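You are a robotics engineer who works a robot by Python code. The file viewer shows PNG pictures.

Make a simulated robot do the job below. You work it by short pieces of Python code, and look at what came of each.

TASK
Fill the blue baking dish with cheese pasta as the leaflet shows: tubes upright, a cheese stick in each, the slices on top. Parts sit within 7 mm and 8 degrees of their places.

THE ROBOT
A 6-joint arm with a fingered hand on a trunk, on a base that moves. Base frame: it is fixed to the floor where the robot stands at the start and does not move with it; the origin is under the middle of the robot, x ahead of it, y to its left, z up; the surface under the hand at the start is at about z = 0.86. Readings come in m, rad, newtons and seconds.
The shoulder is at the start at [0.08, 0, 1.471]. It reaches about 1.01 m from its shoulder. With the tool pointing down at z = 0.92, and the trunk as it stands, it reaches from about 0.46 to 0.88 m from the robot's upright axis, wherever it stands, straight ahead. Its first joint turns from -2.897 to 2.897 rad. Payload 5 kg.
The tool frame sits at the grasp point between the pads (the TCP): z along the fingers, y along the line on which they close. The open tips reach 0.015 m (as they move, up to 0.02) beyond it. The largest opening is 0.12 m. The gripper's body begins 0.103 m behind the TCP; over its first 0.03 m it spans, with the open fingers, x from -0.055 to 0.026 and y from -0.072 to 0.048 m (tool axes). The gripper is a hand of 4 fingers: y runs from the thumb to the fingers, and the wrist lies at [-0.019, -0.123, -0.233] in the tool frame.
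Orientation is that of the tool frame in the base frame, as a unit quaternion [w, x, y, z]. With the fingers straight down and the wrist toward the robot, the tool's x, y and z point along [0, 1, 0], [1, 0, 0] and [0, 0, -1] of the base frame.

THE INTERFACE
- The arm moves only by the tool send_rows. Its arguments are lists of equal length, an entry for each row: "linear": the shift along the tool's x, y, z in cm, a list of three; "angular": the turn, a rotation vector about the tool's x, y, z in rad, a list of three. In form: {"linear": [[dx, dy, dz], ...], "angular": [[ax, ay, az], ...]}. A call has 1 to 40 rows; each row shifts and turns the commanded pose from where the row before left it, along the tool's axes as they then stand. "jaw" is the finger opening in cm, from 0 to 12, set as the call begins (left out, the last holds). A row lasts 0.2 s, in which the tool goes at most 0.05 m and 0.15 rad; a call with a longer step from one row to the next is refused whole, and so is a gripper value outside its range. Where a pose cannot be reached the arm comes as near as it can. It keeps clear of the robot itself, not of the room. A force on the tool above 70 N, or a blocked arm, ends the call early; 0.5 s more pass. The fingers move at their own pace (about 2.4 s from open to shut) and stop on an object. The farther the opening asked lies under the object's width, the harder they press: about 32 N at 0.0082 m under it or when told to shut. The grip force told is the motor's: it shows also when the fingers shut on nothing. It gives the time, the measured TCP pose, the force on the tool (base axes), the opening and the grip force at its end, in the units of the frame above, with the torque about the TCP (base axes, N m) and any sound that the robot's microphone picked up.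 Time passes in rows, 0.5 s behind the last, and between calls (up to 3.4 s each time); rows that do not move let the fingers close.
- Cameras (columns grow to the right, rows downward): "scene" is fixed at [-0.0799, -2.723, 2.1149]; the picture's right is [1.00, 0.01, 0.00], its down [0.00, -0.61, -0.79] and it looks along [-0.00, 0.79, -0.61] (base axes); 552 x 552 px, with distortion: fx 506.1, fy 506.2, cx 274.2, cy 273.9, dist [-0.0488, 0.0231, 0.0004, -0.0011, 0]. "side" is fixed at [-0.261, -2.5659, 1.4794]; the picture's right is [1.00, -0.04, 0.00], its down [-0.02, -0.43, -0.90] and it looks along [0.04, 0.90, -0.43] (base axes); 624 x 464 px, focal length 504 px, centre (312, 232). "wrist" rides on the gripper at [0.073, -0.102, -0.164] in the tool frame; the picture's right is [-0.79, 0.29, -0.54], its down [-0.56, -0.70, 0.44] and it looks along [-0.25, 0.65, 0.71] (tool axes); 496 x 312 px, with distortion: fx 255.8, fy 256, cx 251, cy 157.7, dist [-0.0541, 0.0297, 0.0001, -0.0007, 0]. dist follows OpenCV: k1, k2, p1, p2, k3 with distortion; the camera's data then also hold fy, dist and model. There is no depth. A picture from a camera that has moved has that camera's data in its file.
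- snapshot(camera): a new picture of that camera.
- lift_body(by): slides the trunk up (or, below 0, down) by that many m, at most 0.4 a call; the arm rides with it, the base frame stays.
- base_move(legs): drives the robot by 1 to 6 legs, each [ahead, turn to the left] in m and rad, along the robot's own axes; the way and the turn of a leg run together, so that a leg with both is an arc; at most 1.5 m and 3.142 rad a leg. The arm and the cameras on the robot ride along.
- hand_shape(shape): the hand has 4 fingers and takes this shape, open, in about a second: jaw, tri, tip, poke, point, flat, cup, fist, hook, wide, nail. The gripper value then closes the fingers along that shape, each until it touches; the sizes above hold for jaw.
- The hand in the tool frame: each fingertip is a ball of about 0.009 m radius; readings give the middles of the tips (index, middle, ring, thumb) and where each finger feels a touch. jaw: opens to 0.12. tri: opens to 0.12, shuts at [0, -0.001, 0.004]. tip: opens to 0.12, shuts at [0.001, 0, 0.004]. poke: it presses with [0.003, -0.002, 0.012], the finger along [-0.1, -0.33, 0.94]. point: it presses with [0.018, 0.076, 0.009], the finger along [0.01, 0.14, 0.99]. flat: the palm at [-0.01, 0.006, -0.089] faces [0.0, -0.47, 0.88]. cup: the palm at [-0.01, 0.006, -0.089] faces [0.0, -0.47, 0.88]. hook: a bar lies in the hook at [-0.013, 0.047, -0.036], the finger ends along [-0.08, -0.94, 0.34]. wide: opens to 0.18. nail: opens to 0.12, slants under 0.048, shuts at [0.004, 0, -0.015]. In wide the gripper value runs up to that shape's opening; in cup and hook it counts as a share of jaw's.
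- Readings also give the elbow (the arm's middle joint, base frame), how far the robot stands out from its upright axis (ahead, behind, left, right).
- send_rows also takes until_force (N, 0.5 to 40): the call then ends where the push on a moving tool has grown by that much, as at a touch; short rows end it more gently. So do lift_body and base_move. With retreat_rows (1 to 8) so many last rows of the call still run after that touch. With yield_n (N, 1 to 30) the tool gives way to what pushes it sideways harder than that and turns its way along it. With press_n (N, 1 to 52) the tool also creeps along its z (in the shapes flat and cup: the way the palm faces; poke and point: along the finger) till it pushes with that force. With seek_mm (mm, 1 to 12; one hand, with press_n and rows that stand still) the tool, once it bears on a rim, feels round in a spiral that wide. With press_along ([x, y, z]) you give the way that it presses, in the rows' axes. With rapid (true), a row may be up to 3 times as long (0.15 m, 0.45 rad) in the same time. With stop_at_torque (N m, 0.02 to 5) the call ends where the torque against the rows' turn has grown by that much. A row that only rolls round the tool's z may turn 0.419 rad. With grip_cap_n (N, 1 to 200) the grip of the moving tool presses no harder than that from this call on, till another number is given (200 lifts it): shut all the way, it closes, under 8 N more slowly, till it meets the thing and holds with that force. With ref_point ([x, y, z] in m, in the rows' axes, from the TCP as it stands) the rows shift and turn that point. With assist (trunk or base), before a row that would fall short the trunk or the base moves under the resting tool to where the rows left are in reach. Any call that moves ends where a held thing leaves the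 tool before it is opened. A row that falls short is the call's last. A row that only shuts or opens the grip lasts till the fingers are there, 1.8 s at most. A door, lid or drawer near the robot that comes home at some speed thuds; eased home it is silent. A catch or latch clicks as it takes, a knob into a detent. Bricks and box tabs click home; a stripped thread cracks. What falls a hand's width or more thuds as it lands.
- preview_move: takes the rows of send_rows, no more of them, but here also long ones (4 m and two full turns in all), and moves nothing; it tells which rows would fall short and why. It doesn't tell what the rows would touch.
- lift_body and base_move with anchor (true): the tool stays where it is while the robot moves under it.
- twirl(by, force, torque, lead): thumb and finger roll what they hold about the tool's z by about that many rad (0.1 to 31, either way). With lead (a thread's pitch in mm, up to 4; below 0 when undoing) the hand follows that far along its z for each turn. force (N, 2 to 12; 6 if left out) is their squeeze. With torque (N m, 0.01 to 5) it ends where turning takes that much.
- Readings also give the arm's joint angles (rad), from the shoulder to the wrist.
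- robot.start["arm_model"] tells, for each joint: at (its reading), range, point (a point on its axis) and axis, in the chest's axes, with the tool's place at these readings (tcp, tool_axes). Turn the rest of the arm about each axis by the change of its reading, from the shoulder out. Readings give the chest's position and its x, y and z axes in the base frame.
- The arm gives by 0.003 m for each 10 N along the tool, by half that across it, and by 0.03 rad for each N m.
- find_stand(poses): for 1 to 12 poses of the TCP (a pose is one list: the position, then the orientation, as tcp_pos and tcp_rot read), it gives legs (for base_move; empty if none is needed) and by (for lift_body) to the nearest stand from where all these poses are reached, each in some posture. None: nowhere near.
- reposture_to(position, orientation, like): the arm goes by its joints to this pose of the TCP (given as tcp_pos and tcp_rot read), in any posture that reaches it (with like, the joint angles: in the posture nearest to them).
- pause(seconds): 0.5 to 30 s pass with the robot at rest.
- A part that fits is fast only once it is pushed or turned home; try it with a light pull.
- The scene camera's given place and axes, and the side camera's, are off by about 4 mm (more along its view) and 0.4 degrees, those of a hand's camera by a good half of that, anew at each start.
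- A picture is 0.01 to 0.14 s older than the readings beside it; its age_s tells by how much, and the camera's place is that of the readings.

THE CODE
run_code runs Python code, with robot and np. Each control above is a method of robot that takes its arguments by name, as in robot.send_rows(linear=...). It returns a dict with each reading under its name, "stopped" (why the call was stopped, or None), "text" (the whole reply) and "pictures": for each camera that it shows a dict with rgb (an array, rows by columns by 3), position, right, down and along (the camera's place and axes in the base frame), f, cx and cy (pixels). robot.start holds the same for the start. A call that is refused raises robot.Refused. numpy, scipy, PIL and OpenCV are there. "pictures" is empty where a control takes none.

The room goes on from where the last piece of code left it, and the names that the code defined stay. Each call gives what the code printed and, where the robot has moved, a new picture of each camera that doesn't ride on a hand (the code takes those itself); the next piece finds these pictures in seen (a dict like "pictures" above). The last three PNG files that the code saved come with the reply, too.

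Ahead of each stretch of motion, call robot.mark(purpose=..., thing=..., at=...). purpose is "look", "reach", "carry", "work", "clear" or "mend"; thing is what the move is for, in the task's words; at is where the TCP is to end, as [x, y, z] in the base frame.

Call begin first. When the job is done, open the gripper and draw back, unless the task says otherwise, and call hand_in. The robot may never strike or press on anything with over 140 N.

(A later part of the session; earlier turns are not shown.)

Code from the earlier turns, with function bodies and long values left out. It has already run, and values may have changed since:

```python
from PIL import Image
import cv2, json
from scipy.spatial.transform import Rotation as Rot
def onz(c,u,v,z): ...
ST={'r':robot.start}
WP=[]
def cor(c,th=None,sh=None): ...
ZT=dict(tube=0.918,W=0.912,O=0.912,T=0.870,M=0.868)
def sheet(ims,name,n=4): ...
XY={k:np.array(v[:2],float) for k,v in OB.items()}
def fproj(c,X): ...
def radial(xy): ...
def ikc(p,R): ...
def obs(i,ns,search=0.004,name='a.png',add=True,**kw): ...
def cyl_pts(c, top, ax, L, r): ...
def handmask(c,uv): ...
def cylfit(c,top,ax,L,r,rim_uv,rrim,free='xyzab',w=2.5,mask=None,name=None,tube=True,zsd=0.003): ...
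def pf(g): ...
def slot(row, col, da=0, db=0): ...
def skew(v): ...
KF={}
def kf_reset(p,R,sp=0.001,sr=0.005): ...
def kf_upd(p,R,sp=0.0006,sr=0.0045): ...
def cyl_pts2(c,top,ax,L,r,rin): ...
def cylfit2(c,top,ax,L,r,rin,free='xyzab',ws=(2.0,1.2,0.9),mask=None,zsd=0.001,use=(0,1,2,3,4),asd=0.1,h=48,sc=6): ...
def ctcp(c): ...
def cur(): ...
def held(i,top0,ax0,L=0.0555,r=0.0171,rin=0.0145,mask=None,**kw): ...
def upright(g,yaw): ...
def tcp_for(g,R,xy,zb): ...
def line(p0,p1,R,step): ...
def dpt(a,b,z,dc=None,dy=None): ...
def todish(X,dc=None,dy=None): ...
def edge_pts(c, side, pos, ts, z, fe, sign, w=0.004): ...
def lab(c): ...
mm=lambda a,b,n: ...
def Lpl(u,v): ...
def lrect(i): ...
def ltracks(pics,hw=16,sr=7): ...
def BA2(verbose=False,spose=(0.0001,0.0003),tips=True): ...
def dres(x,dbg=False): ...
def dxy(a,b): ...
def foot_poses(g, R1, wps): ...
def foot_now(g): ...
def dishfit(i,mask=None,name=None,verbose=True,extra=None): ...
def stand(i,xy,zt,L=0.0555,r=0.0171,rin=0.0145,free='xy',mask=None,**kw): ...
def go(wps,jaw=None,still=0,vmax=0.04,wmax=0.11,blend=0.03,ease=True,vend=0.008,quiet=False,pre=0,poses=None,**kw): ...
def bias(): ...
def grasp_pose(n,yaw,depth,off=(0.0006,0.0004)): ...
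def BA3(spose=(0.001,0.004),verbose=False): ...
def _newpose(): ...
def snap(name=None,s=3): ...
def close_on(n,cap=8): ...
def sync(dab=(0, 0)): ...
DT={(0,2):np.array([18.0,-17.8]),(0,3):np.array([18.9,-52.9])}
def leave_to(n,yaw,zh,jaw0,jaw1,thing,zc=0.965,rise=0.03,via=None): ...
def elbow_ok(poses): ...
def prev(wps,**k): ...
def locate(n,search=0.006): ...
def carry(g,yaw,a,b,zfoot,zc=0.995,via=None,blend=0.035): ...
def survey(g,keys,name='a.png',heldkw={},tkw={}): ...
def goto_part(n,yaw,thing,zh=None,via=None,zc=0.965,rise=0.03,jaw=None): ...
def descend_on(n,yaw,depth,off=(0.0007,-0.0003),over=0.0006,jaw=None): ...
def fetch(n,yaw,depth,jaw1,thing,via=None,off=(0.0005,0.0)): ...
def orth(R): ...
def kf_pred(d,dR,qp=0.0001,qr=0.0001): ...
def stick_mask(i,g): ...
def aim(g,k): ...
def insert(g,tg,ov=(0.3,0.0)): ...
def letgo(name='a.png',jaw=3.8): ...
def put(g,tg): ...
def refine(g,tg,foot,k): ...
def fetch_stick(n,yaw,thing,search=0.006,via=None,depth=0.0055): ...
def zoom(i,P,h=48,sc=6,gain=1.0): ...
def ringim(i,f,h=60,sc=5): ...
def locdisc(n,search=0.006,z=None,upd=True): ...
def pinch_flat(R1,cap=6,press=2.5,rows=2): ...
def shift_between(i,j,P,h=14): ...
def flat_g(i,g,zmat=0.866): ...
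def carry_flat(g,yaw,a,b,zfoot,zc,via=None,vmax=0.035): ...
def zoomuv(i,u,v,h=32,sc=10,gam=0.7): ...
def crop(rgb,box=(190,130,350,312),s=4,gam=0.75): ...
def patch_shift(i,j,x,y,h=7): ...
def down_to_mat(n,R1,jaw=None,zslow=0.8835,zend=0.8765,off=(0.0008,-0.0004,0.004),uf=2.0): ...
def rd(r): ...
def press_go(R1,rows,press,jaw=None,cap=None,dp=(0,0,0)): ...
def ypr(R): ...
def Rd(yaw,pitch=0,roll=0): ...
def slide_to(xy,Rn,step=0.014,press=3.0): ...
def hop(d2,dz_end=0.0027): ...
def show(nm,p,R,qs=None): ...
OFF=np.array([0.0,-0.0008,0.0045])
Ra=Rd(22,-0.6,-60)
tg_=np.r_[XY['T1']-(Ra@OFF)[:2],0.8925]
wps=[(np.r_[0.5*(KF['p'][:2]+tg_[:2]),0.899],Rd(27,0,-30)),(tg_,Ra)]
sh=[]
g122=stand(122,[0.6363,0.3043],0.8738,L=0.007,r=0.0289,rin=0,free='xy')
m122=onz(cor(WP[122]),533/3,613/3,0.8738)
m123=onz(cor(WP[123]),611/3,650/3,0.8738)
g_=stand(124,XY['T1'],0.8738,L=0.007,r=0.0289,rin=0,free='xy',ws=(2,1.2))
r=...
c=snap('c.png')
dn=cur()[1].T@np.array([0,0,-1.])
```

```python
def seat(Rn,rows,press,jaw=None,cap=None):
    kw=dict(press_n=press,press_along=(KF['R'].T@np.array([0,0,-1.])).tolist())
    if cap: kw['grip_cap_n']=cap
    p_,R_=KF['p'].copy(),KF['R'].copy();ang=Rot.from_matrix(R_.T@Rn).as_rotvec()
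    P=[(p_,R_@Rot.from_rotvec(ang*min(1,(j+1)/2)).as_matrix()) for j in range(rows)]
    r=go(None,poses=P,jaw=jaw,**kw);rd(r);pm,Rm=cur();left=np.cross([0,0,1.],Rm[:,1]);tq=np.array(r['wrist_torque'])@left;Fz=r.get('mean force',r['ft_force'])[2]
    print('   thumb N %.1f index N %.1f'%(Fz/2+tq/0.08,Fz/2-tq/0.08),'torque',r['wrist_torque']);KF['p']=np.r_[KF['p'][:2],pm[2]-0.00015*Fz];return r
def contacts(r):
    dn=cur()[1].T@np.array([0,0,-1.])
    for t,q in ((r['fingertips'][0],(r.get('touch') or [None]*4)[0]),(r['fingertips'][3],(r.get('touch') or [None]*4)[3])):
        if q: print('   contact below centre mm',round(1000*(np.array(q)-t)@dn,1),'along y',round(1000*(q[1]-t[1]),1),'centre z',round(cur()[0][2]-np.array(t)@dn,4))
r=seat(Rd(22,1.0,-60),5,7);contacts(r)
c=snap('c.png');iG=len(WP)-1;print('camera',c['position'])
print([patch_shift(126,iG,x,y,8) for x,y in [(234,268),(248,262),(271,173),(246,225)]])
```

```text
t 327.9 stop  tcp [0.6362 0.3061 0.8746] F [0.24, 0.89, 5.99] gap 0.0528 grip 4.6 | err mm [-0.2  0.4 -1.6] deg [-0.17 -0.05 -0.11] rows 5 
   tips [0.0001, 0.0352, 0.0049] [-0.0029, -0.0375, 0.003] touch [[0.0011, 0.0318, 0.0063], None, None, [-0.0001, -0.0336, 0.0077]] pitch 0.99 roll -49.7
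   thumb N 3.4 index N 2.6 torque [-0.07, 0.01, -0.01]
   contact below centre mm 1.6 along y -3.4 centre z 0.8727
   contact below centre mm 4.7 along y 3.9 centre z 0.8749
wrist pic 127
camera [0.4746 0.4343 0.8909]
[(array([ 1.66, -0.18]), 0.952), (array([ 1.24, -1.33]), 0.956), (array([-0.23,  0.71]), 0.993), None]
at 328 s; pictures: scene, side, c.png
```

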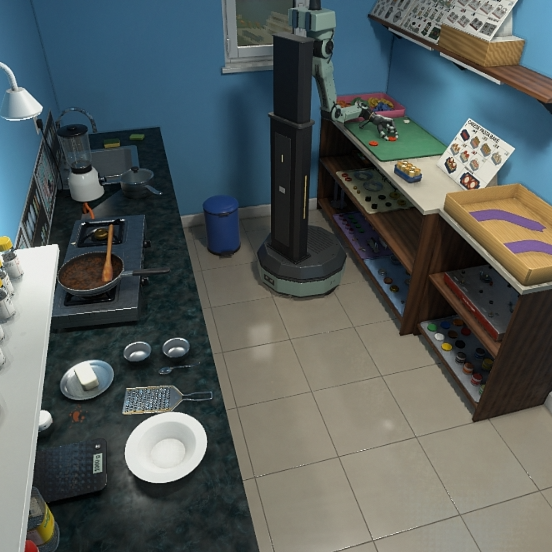

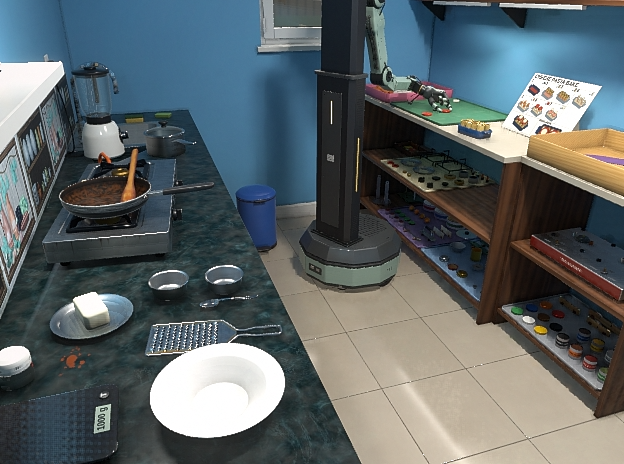

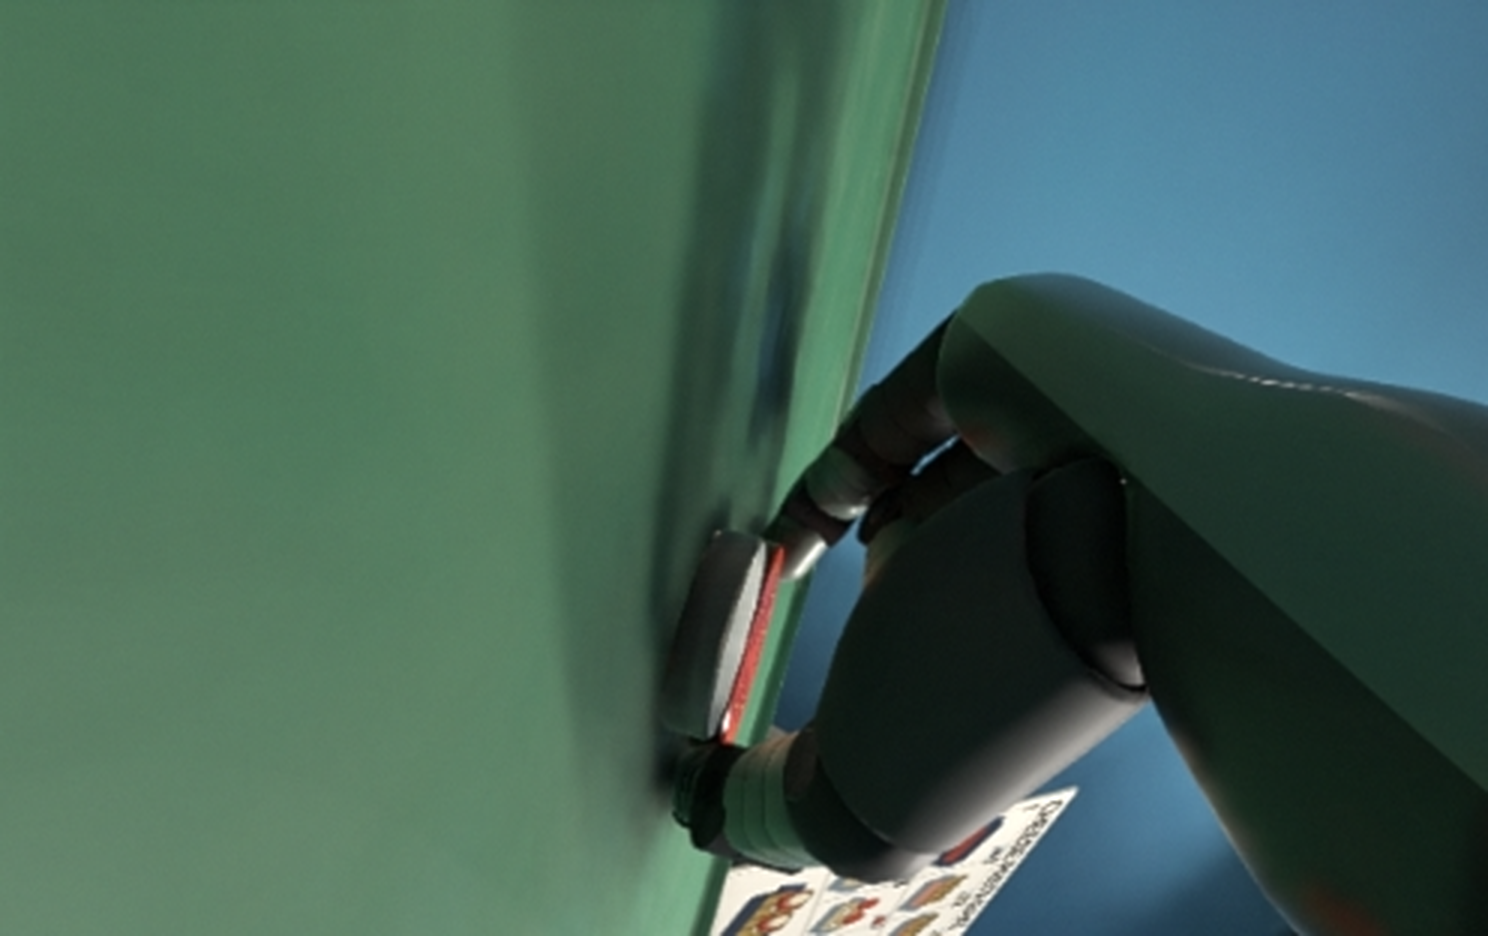

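```python
robot.mark(purpose='carry',thing='tomato slice',at=[*dxy(0,-36),0.935])
p_,R_=KF['p'].copy(),KF['R'].copy();Rl=Rd(22,-0.3,-60)
r=go(None,poses=[(p_+[0,0,0.004],Rl),(p_+[0,0,0.009],Rl),(p_+[0,0,0.013],Rl)]);rd(r);contacts(r);print(r['stopped'])
c=snap();i1=len(WP)-1
if not r['stopped']:
    r=robot.pause(seconds=0.5);ST['r']=r;print(r['t'],r['finger_gap'],r['grip_force']);rd(r);contacts(r)
c=snap('c.png');i2=len(WP)-1
sheet([zoomuv(j,248,220,h=52,sc=6) for j in (iG,i1,i2)],'a.png',3)
```

```text
t 329.0 stop  tcp [0.6352 0.3046 0.887 ] F [0.2, -0.5, -0.5] gap 0.0531 grip 5.0 | err mm [-1.2 -1.1  0.3] deg [-0.21 -0.09 -0.13] rows 3 
   tips [0.0001, 0.0352, 0.0049] [0.0011, -0.0377, 0.004] touch [[0.0013, 0.0283, 0.0044], None, None, [0.0037, -0.03, 0.0039]] pitch -0.3 roll -49.73
   contact below centre mm 0.8 along y -6.9 centre z 0.8842
   contact below centre mm 2.2 along y 7.7 centre z 0.8842
None
wrist pic 128
329.5 0.0532 4.8
   tips [0.0001, 0.0352, 0.0049] [0.0011, -0.0377, 0.004] touch [[0.0013, 0.0277, 0.0038], None, None, [0.0033, -0.0304, 0.0041]] pitch -0.26 roll -49.74
   contact below centre mm 0.5 along y -7.5 centre z 0.8844
   contact below centre mm 2.0 along y 7.3 centre z 0.8843
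wrist pic 129
at 330 s; pictures: scene, side, c.png, a.png
```

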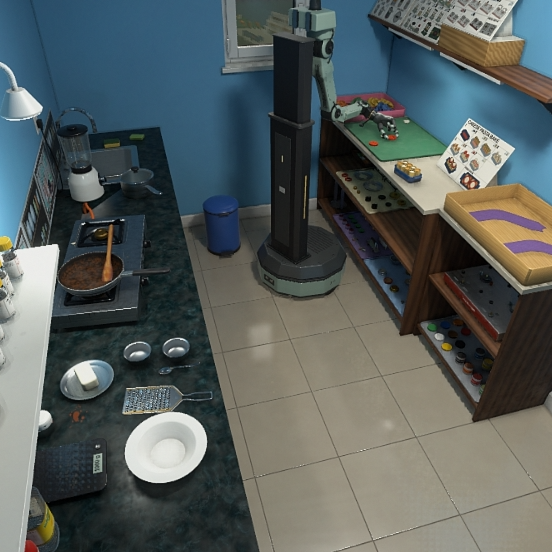

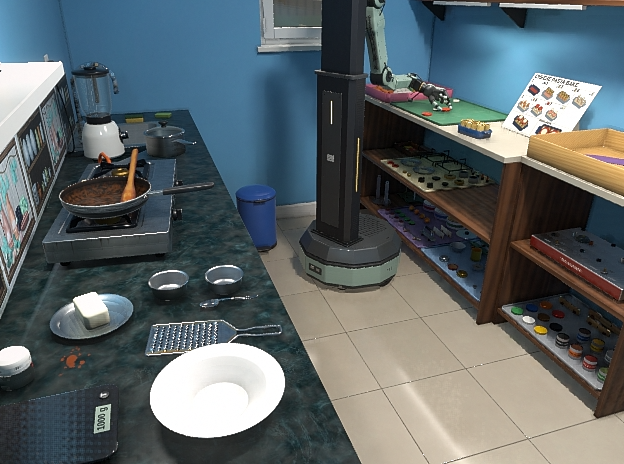

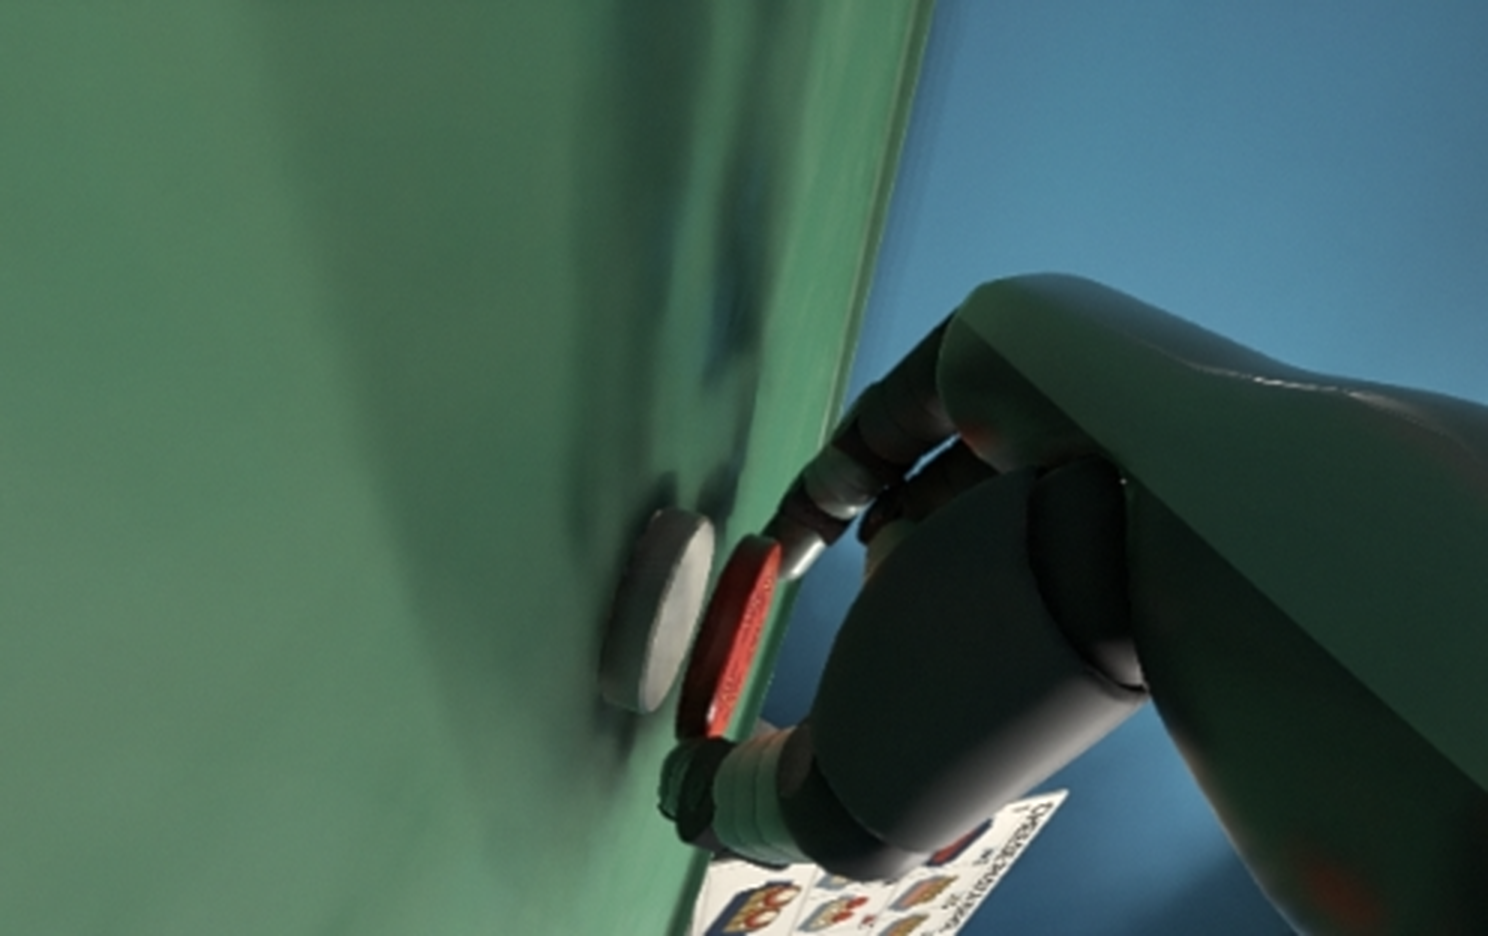

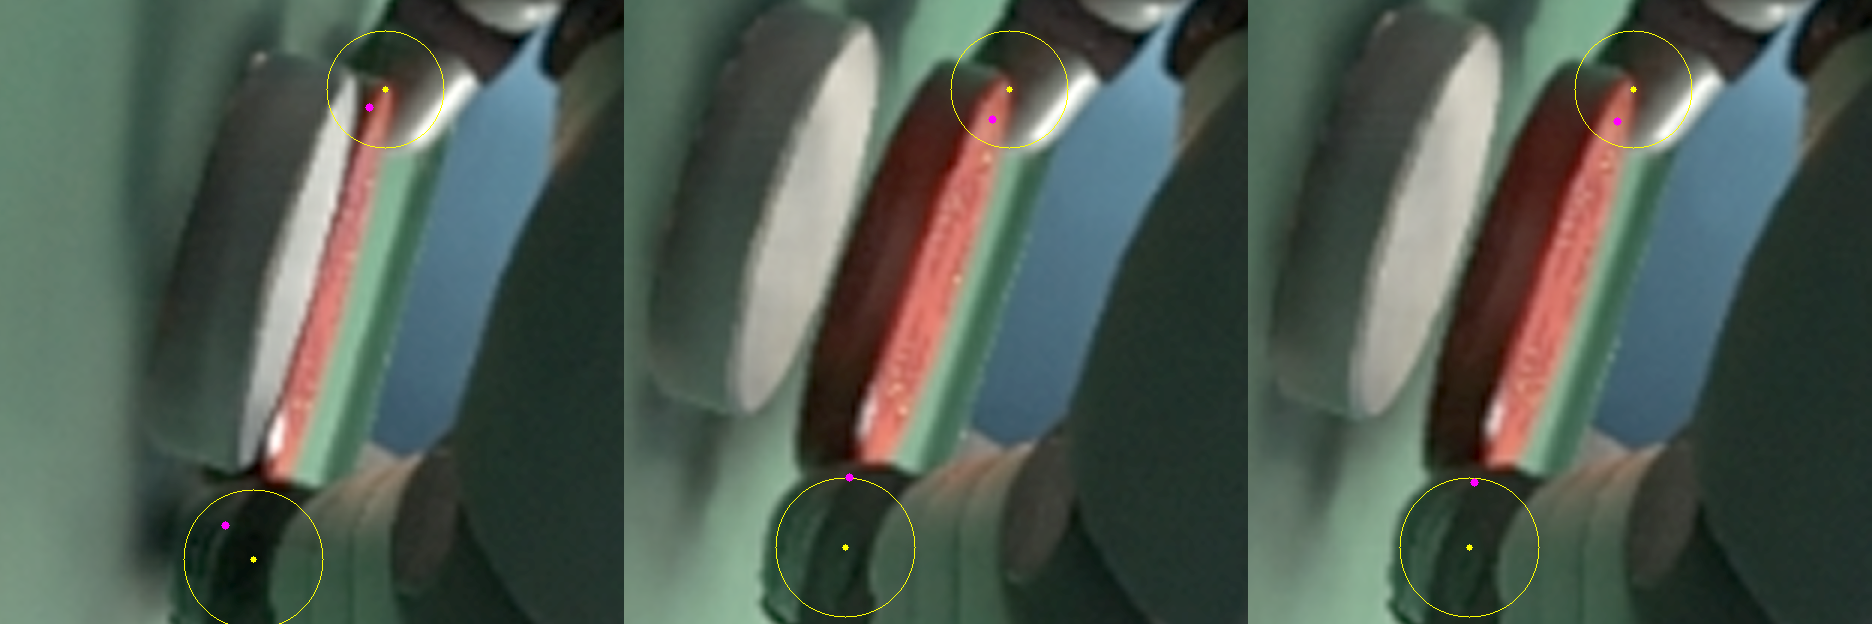

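```python
for nm,(x,y,h) in dict(slice_near=(238,236,7),slice_mid=(245,213,9),slice_far=(254,186,7),thumb=(238,262,8),thumb2=(250,262,8),index=(271,176,8),body=(345,165,8)).items(): print(nm,patch_shift(i1,i2,x,y,h))
MK=np.zeros((312,496),bool);MK[244:,:]=True;MK[:,264:]=True
dn=WP[iG]['tcp'][1].T@np.array([0,0,-1.]);ims=[]
for j in (i1,i2):
    g=held(j,[0.0023,-0.001,0.004],dn,L=0.007,r=0.0289,rin=0,mask=MK,ws=(3,2,1.2,0.9),zsd=0.003);ims.append(g['im']);print('   world axis deg',np.round(np.degrees(g['ax'][:2]),1),'top',g['top'])
sheet(ims,'a.png',2)
```

```text
slice_near (array([0.53, 0.17]), 0.987)
slice_mid (array([0.01, 0.95]), 0.993)
slice_far (array([0.15, 0.21]), 0.995)
thumb (array([0.55, 0.49]), 0.989)
thumb2 (array([0.15, 0.89]), 0.948)
index (array([ 0.01, -0.  ]), 1.0)
body (array([ 0.03, -0.12]), 0.941)
 held: top [ 10.4 -16.7 -17.1] bot [ 16.6 -16.3 -13.7] tilt [50.   2.6] world bot [0.6125 0.3172 0.8795] [15, 0, 15, 17, 13] 0.24
   world axis deg [1.8 1.5] top [0.6123 0.317  0.8865]
 held: top [ 11.8 -19.6 -20.7] bot [ 17.9 -19.3 -17.4] tilt [50.2  2.2] world bot [0.6085 0.3199 0.8802] [15, 0, 15, 17, 13] 0.22
   world axis deg [1.4 1.6] top [0.6083 0.3197 0.8872]
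at 330 s; pictures: a.png
```

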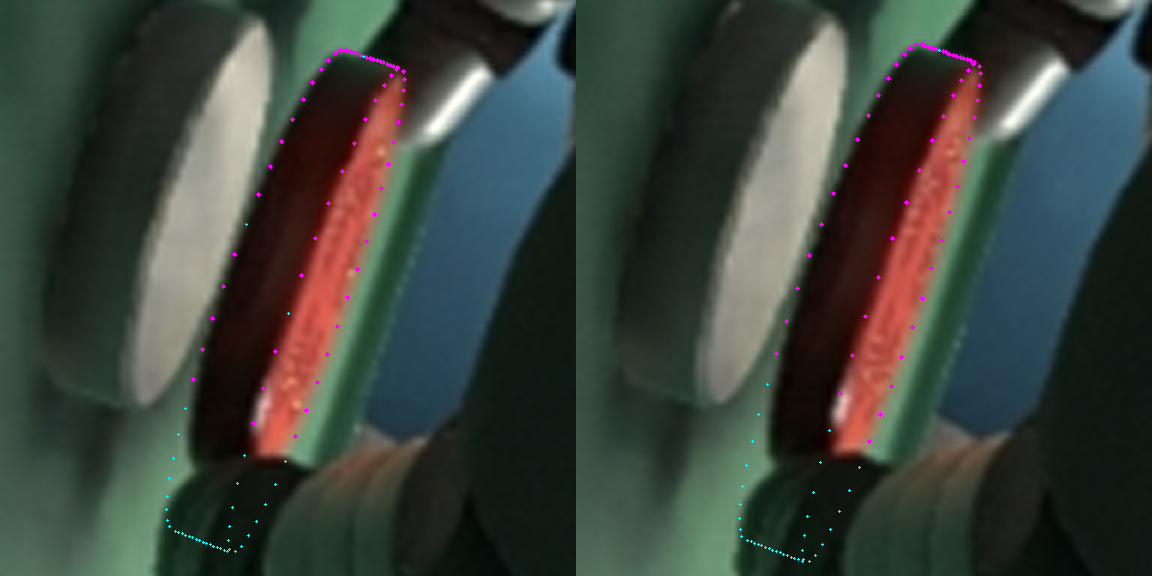

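```python
def held_side(i,top0,ax0,mask,r=0.0289,L=0.007,ws=(2.5,1.5,0.9),free='xzab'):
    # fit in a frame on the hand: x left, y backward... built from the pinch axis and the vertical
    p,R=WP[i]['tcp'];c=dict(cor(WP[i]));fw=R[:,1];lf=np.cross([0,0,1.],fw);lf/=np.linalg.norm(lf);up=np.cross(fw,lf);B=np.c_[lf,-fw,up]
    assert np.linalg.det(B)>0
    c['position']=B.T@(c['position']-p)
    for k in('right','down','along'): c[k]=B.T@np.array(c[k])
    g=cylfit2(c,B.T@R@np.array(top0),B.T@R@np.array(ax0),L,r,0,free=free,ws=ws,mask=mask,zsd=0.003)
    out=dict(tt=R.T@B@g['top'],ta=R.T@B@g['ax'],im=g['im']);out['tb']=out['tt']+out['ta']*0.0078
    print(i,'left,back,up mm',np.round(1000*g['top'],1),'axis deg',np.round(np.degrees(g['ax'][:2]),1),g['n'],round(g['rms'],2),'tool',np.round(1000*out['tt'],1));return out
gs=[held_side(j,[0.0023,-0.0011,0.004],dn,MK) for j in (i1,i2)];sheet([g['im'] for g in gs],'a.png',2)
for yaw in (0,10,15):
    Rt=Rd(yaw,-2,-60);pt=np.r_[dxy(0,-36),0.945]
    prev([(np.r_[KF['p'][:2],0.95],KF['R']),(pt+[0,0,0.015],Rt),(pt,Rt)],vmax=0.04)
```

```text
128 left,back,up mm [-0.4  1.1 -3.3] axis deg [-1.3 -4. ] [15, 0, 20, 20, 2] 0.16 tool [ 2.7 -1.1  2.1]
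129 left,back,up mm [-0.4  1.1 -3.1] axis deg [-1.4 -3.5] [14, 0, 21, 19, 2] 0.17 tool [ 2.5 -1.1  1.9]
preview 19 every row is in reach elbow 0.093 ik 0.0
preview 19 every row is in reach elbow 0.077 ik 0.0
preview 19 every row is in reach elbow 0.069 ik 0.0
at 330 s; pictures: scene, side, a.png
```

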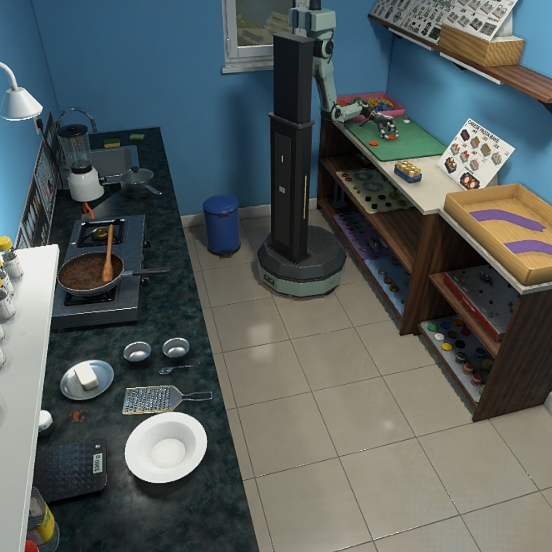

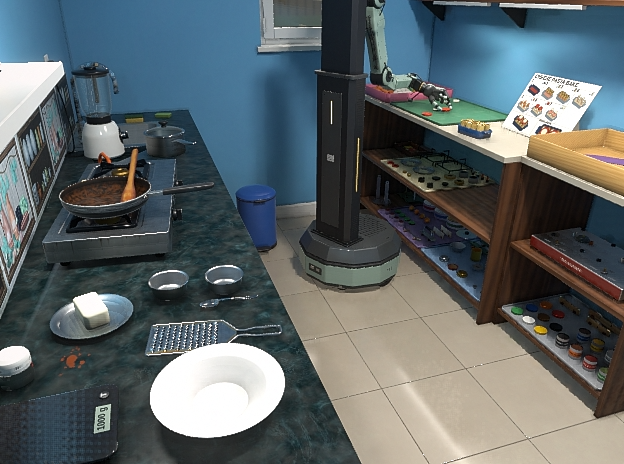

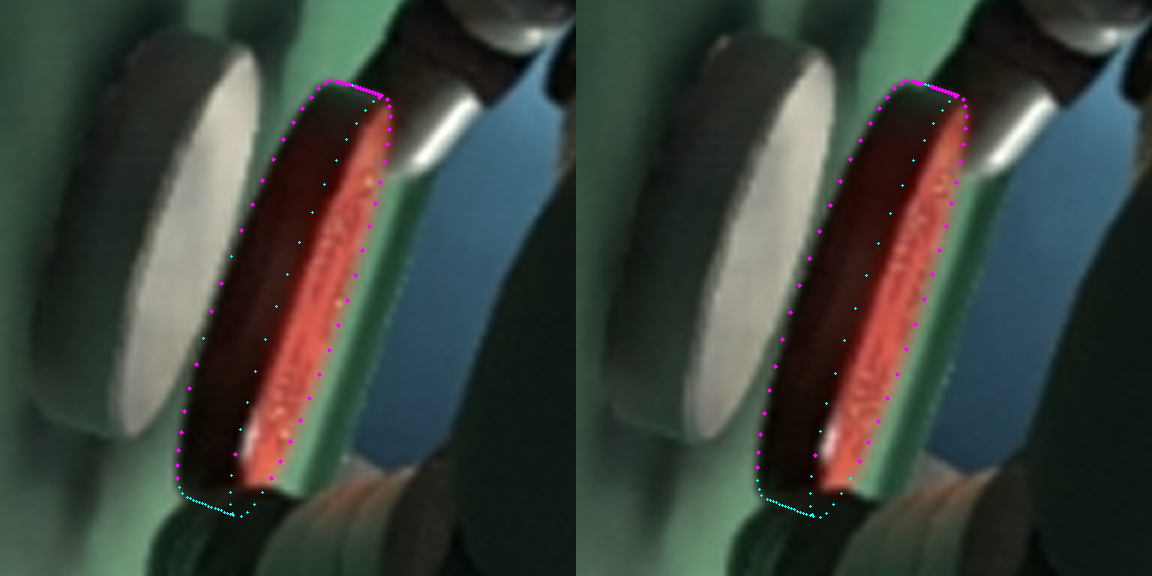

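```python
g=held_side(i2,gs[1]['tt'],dn,MK,L=0.0082,ws=(2.0,1.2,0.9));im0=g['im']
gT=dict(tt=g['tt'],ta=Rd(0,-2.2,-60).T@np.array([0,0,-1.]));gT['tb']=gT['tt']+0.008*gT['ta']
def carry_side(g,Rt,a,b,zb,zc=0.957,vmax=0.04):
    p,R=KF['p'].copy(),KF['R'].copy();p1=tcp_for(g,Rt,dxy(a,b),zb)
    wps=[(np.r_[p[:2]+0.2*(p1[:2]-p[:2]),zc],R@Rot.from_rotvec(0.2*Rot.from_matrix(R.T@Rt).as_rotvec()).as_matrix()),(np.r_[p1[:2],max(zc,p1[2]+0.006)],Rt),(p1,Rt)]
    assert prev(wps,blend=0.04,vmax=vmax)
    robot.mark(purpose='carry',thing=ST['thing'],at=[p1[0],p1[1],p1[2]-0.009])
    r=go(wps,still=1,blend=0.04,vmax=vmax);assert 'out of reach' not in r['text'];rd(r);contacts(r);print(r['stopped']);return r
Rt=Rd(10,-2.2,-60)
r=carry_side(gT,Rt,0.3,-35.7,0.9325)
c=snap('c.png');i=len(WP)-1;g=held_side(i,gT['tt'],gT['ta'],MK,L=0.0082,ws=(2.0,1.2,0.9));print(foot_now(gT))
def overlay(i,name,box=(150,120,330,300),s=6,extra=[]):
    cc=cor(WP[i]);im=np.array(Image.fromarray(WP[i]['rgb']).crop(box).resize(((box[2]-box[0])*s,(box[3]-box[1])*s),Image.LANCZOS));im=(255*(im/255.)**0.8).astype(np.uint8);an=np.radians(np.arange(0,360,8))
    for C,rr,col in [(np.r_[dxy(*DT[k]),ZT['dtube']],0.0171,(0,255,255)) for k in DT]+extra:
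        for u,v in fproj(cc,C+rr*np.c_[np.cos(an),np.sin(an),0*an]): cv2.circle(im,(int((u-box[0]+.5)*s),int((v-box[1]+.5)*s)),1,col,-1)
    if name: Image.fromarray(im).save(name)
    return im
overlay(i,'b.png',box=(140,120,320,310));sheet([im0,g['im']],'a.png',2)
```

```text
129 left,back,up mm [-0.8  1.1 -2.5] axis deg [-0.1 -2.6] [15, 0, 21, 19, 15] 0.21 tool [ 1.8 -1.1  1.9]
preview 18 every row is in reach elbow 0.078 ik 0.0
t 333.7 stop  tcp [ 0.646  -0.2323  0.9407] F [-0.8, -0.1, 0.4] gap 0.0528 grip 4.8 | err mm [ 0.3  0.3 -2.3] deg [-0.02 -0.1  -0.16] rows 19 
   tips [0.0001, 0.0352, 0.0049] [-0.0008, -0.0374, 0.004] touch [[0.001, 0.0275, 0.0041], None, None, [0.0018, -0.0298, 0.0037]] pitch -2.11 roll -49.61
   contact below centre mm 0.1 along y -7.7 centre z 0.9369
   contact below centre mm 2.4 along y 7.6 centre z 0.9408
None
wrist pic 130
130 left,back,up mm [-0.8  1.1 -1.9] axis deg [-0.9 -1.3] [13, 0, 19, 19, 13] 0.21 tool [ 1.3 -1.1  1.7]
[  0.7041 -35.5165   0.9302]
at 334 s; pictures: scene, side, c.png, b.png, a.png
```

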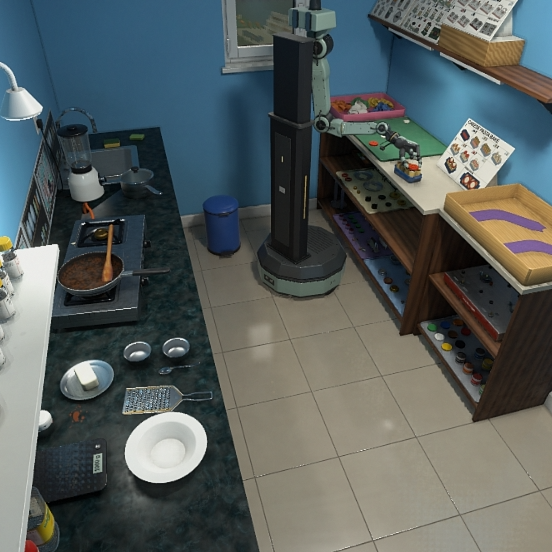

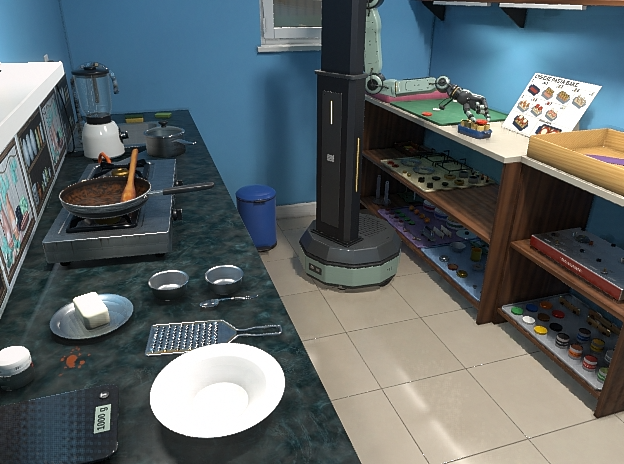

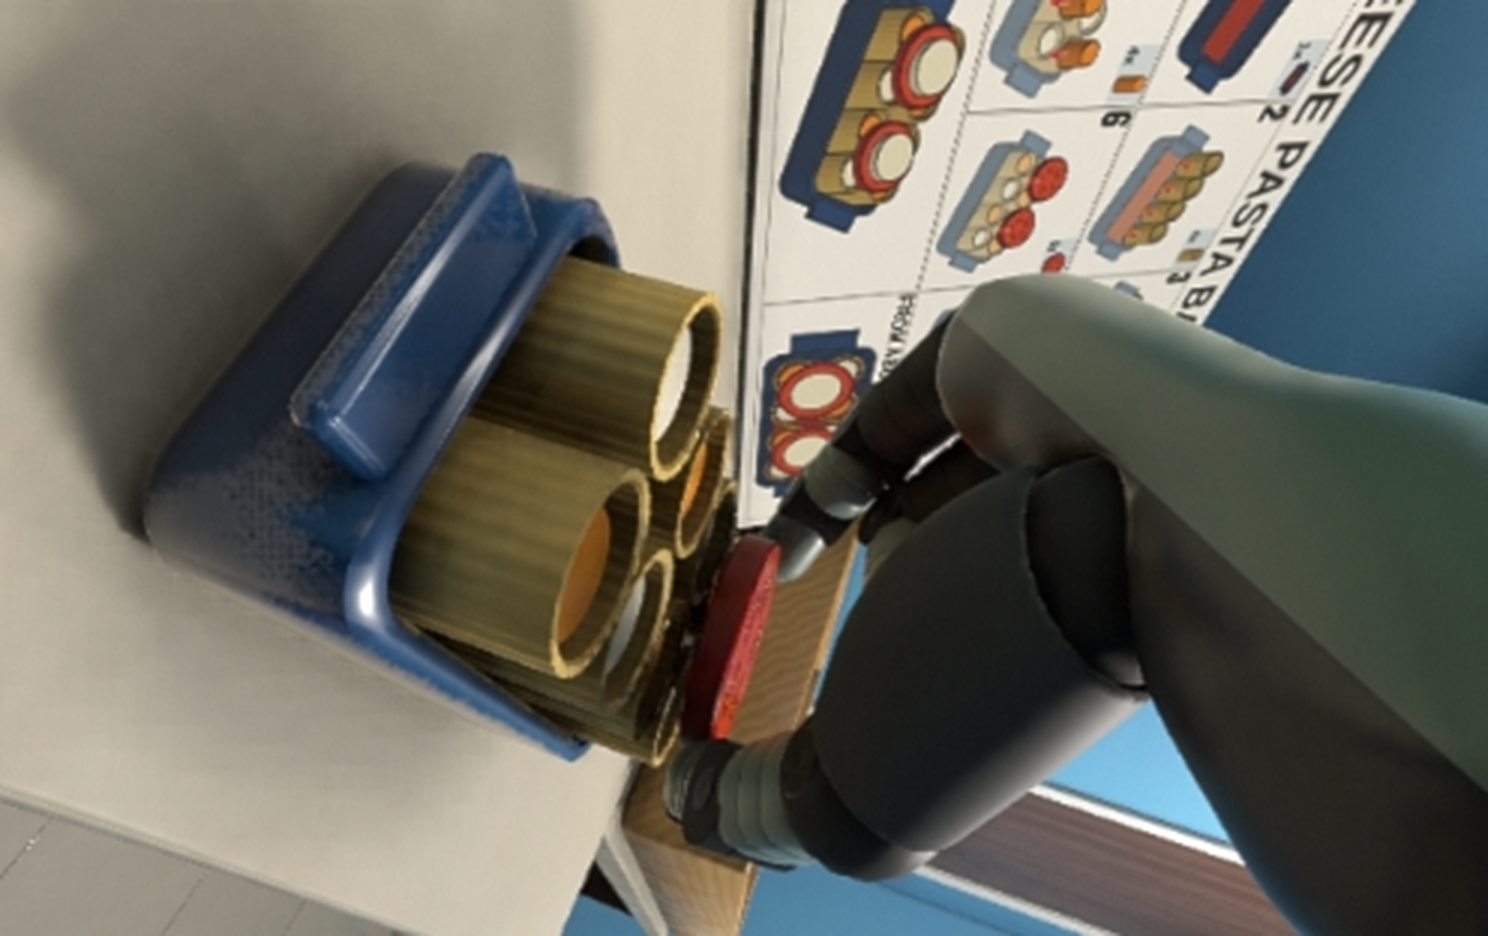

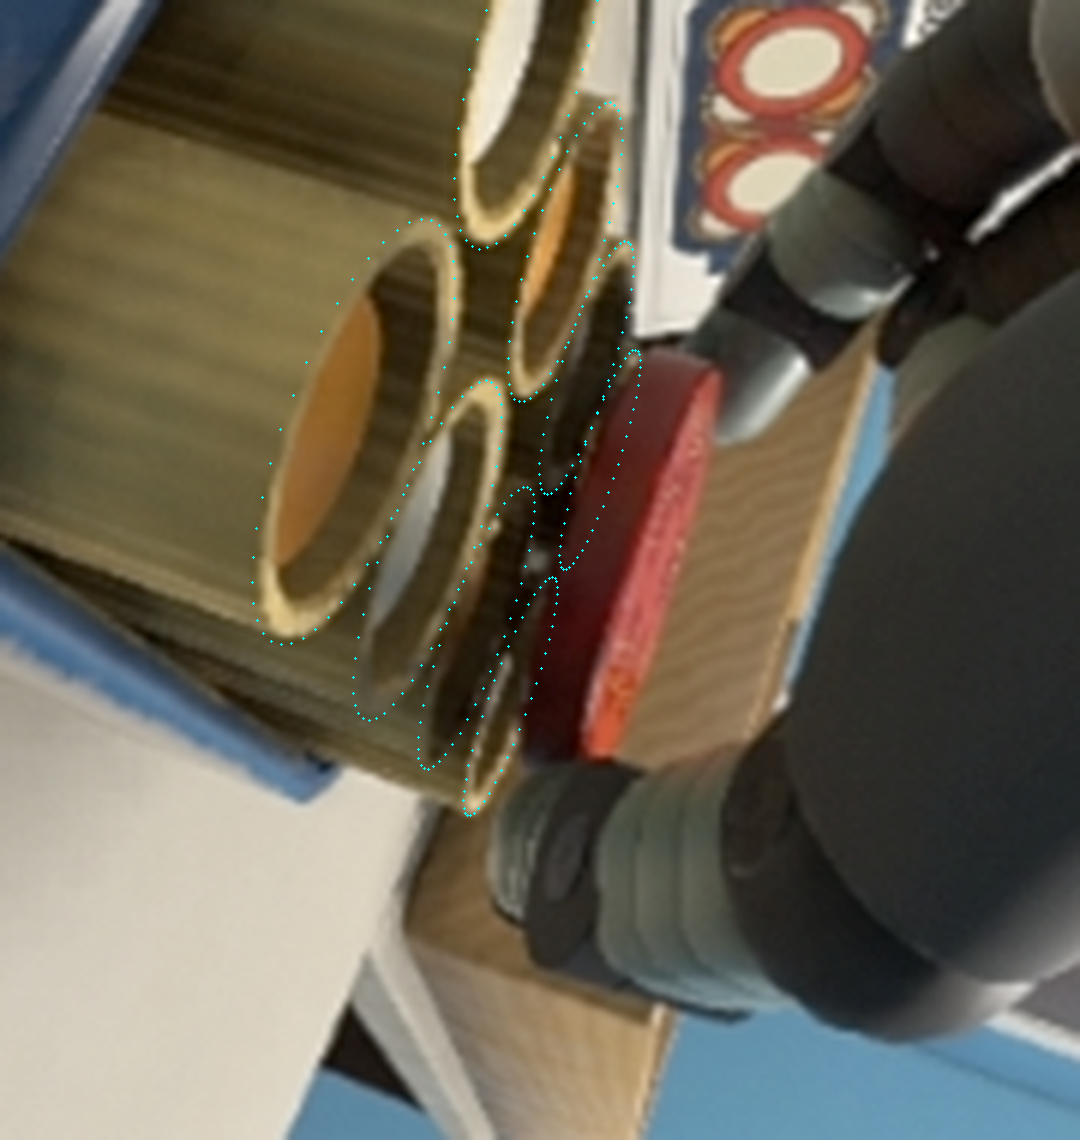

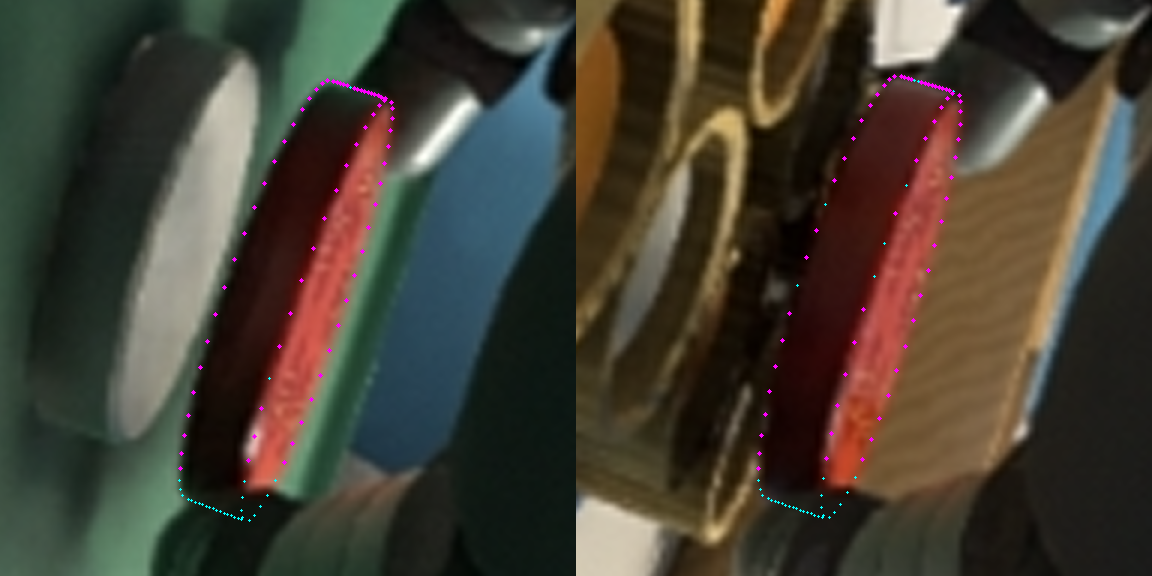

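```python
def lower_on(g,Rt,a,b,ztop,over=0.003,uf=1.5):
    sync();z_=foot_now(g)[2]
    r=go(None,poses=foot_poses(g,Rt,[(a,b,min(z_-0.001,ztop+0.0035),0.0025),(a,b,ztop-over,0.001)]),until_force=uf);rd(r);print((r['stopped'] or '')[:40],foot_now(g));return r
r=lower_on(gT,Rd(10,-1.0,-60),0.3,-35.7,ZT['dtube'])
c=snap();i=len(WP)-1;im1=overlay(i,None,box=(170,140,300,300),s=6)
assert foot_now(gT)[2]<0.9255
robot.mark(purpose='clear',thing='tomato slice',at=(KF['p']+[0,0,0.03]).tolist())
r=go([],still=1,jaw=7.0);rd(r)
c=snap('c.png');i=len(WP)-1;im2=overlay(i,None,box=(170,140,300,300),s=6,extra=[(np.r_[dxy(0,-36),0.9315],0.029,(255,255,0))]);sheet([im1,im2],'a.png',2)
```

```text
t 335.8 stop stopped in row 8: the force on the tool  tcp [ 0.6445 -0.2332  0.9338] F [0.8, 0.9, 1.0] gap 0.0528 grip 4.5 | err mm [-1.  -0.5  2.9] deg [-0.25  0.06 -0.06] rows 9 
   tips [0.0002, 0.0342, 0.004] [-0.0012, -0.037, 0.0026] touch [[0.0012, 0.0287, 0.0037], None, None, [0.0021, -0.0298, 0.0028]] pitch -1.1 roll -49.73
stopped in row 8: the force on the tool  [ -0.8584 -35.7205   0.9234]
wrist pic 131
t 337.3 stop  tcp [ 0.6445 -0.2332  0.9336] F [-0.09, 0.0, 0.56] gap 0.0694 grip 0.0 | err mm [ 0.  -0.  -0.2] deg [-0.22  0.11 -0.06] rows 1 
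   tips [0.0011, 0.0449, 0.0048] [-0.0005, -0.0453, 0.0028] touch None pitch -1.17 roll -49.72
wrist pic 132
at 337 s; pictures: scene, side, c.png, a.png
```

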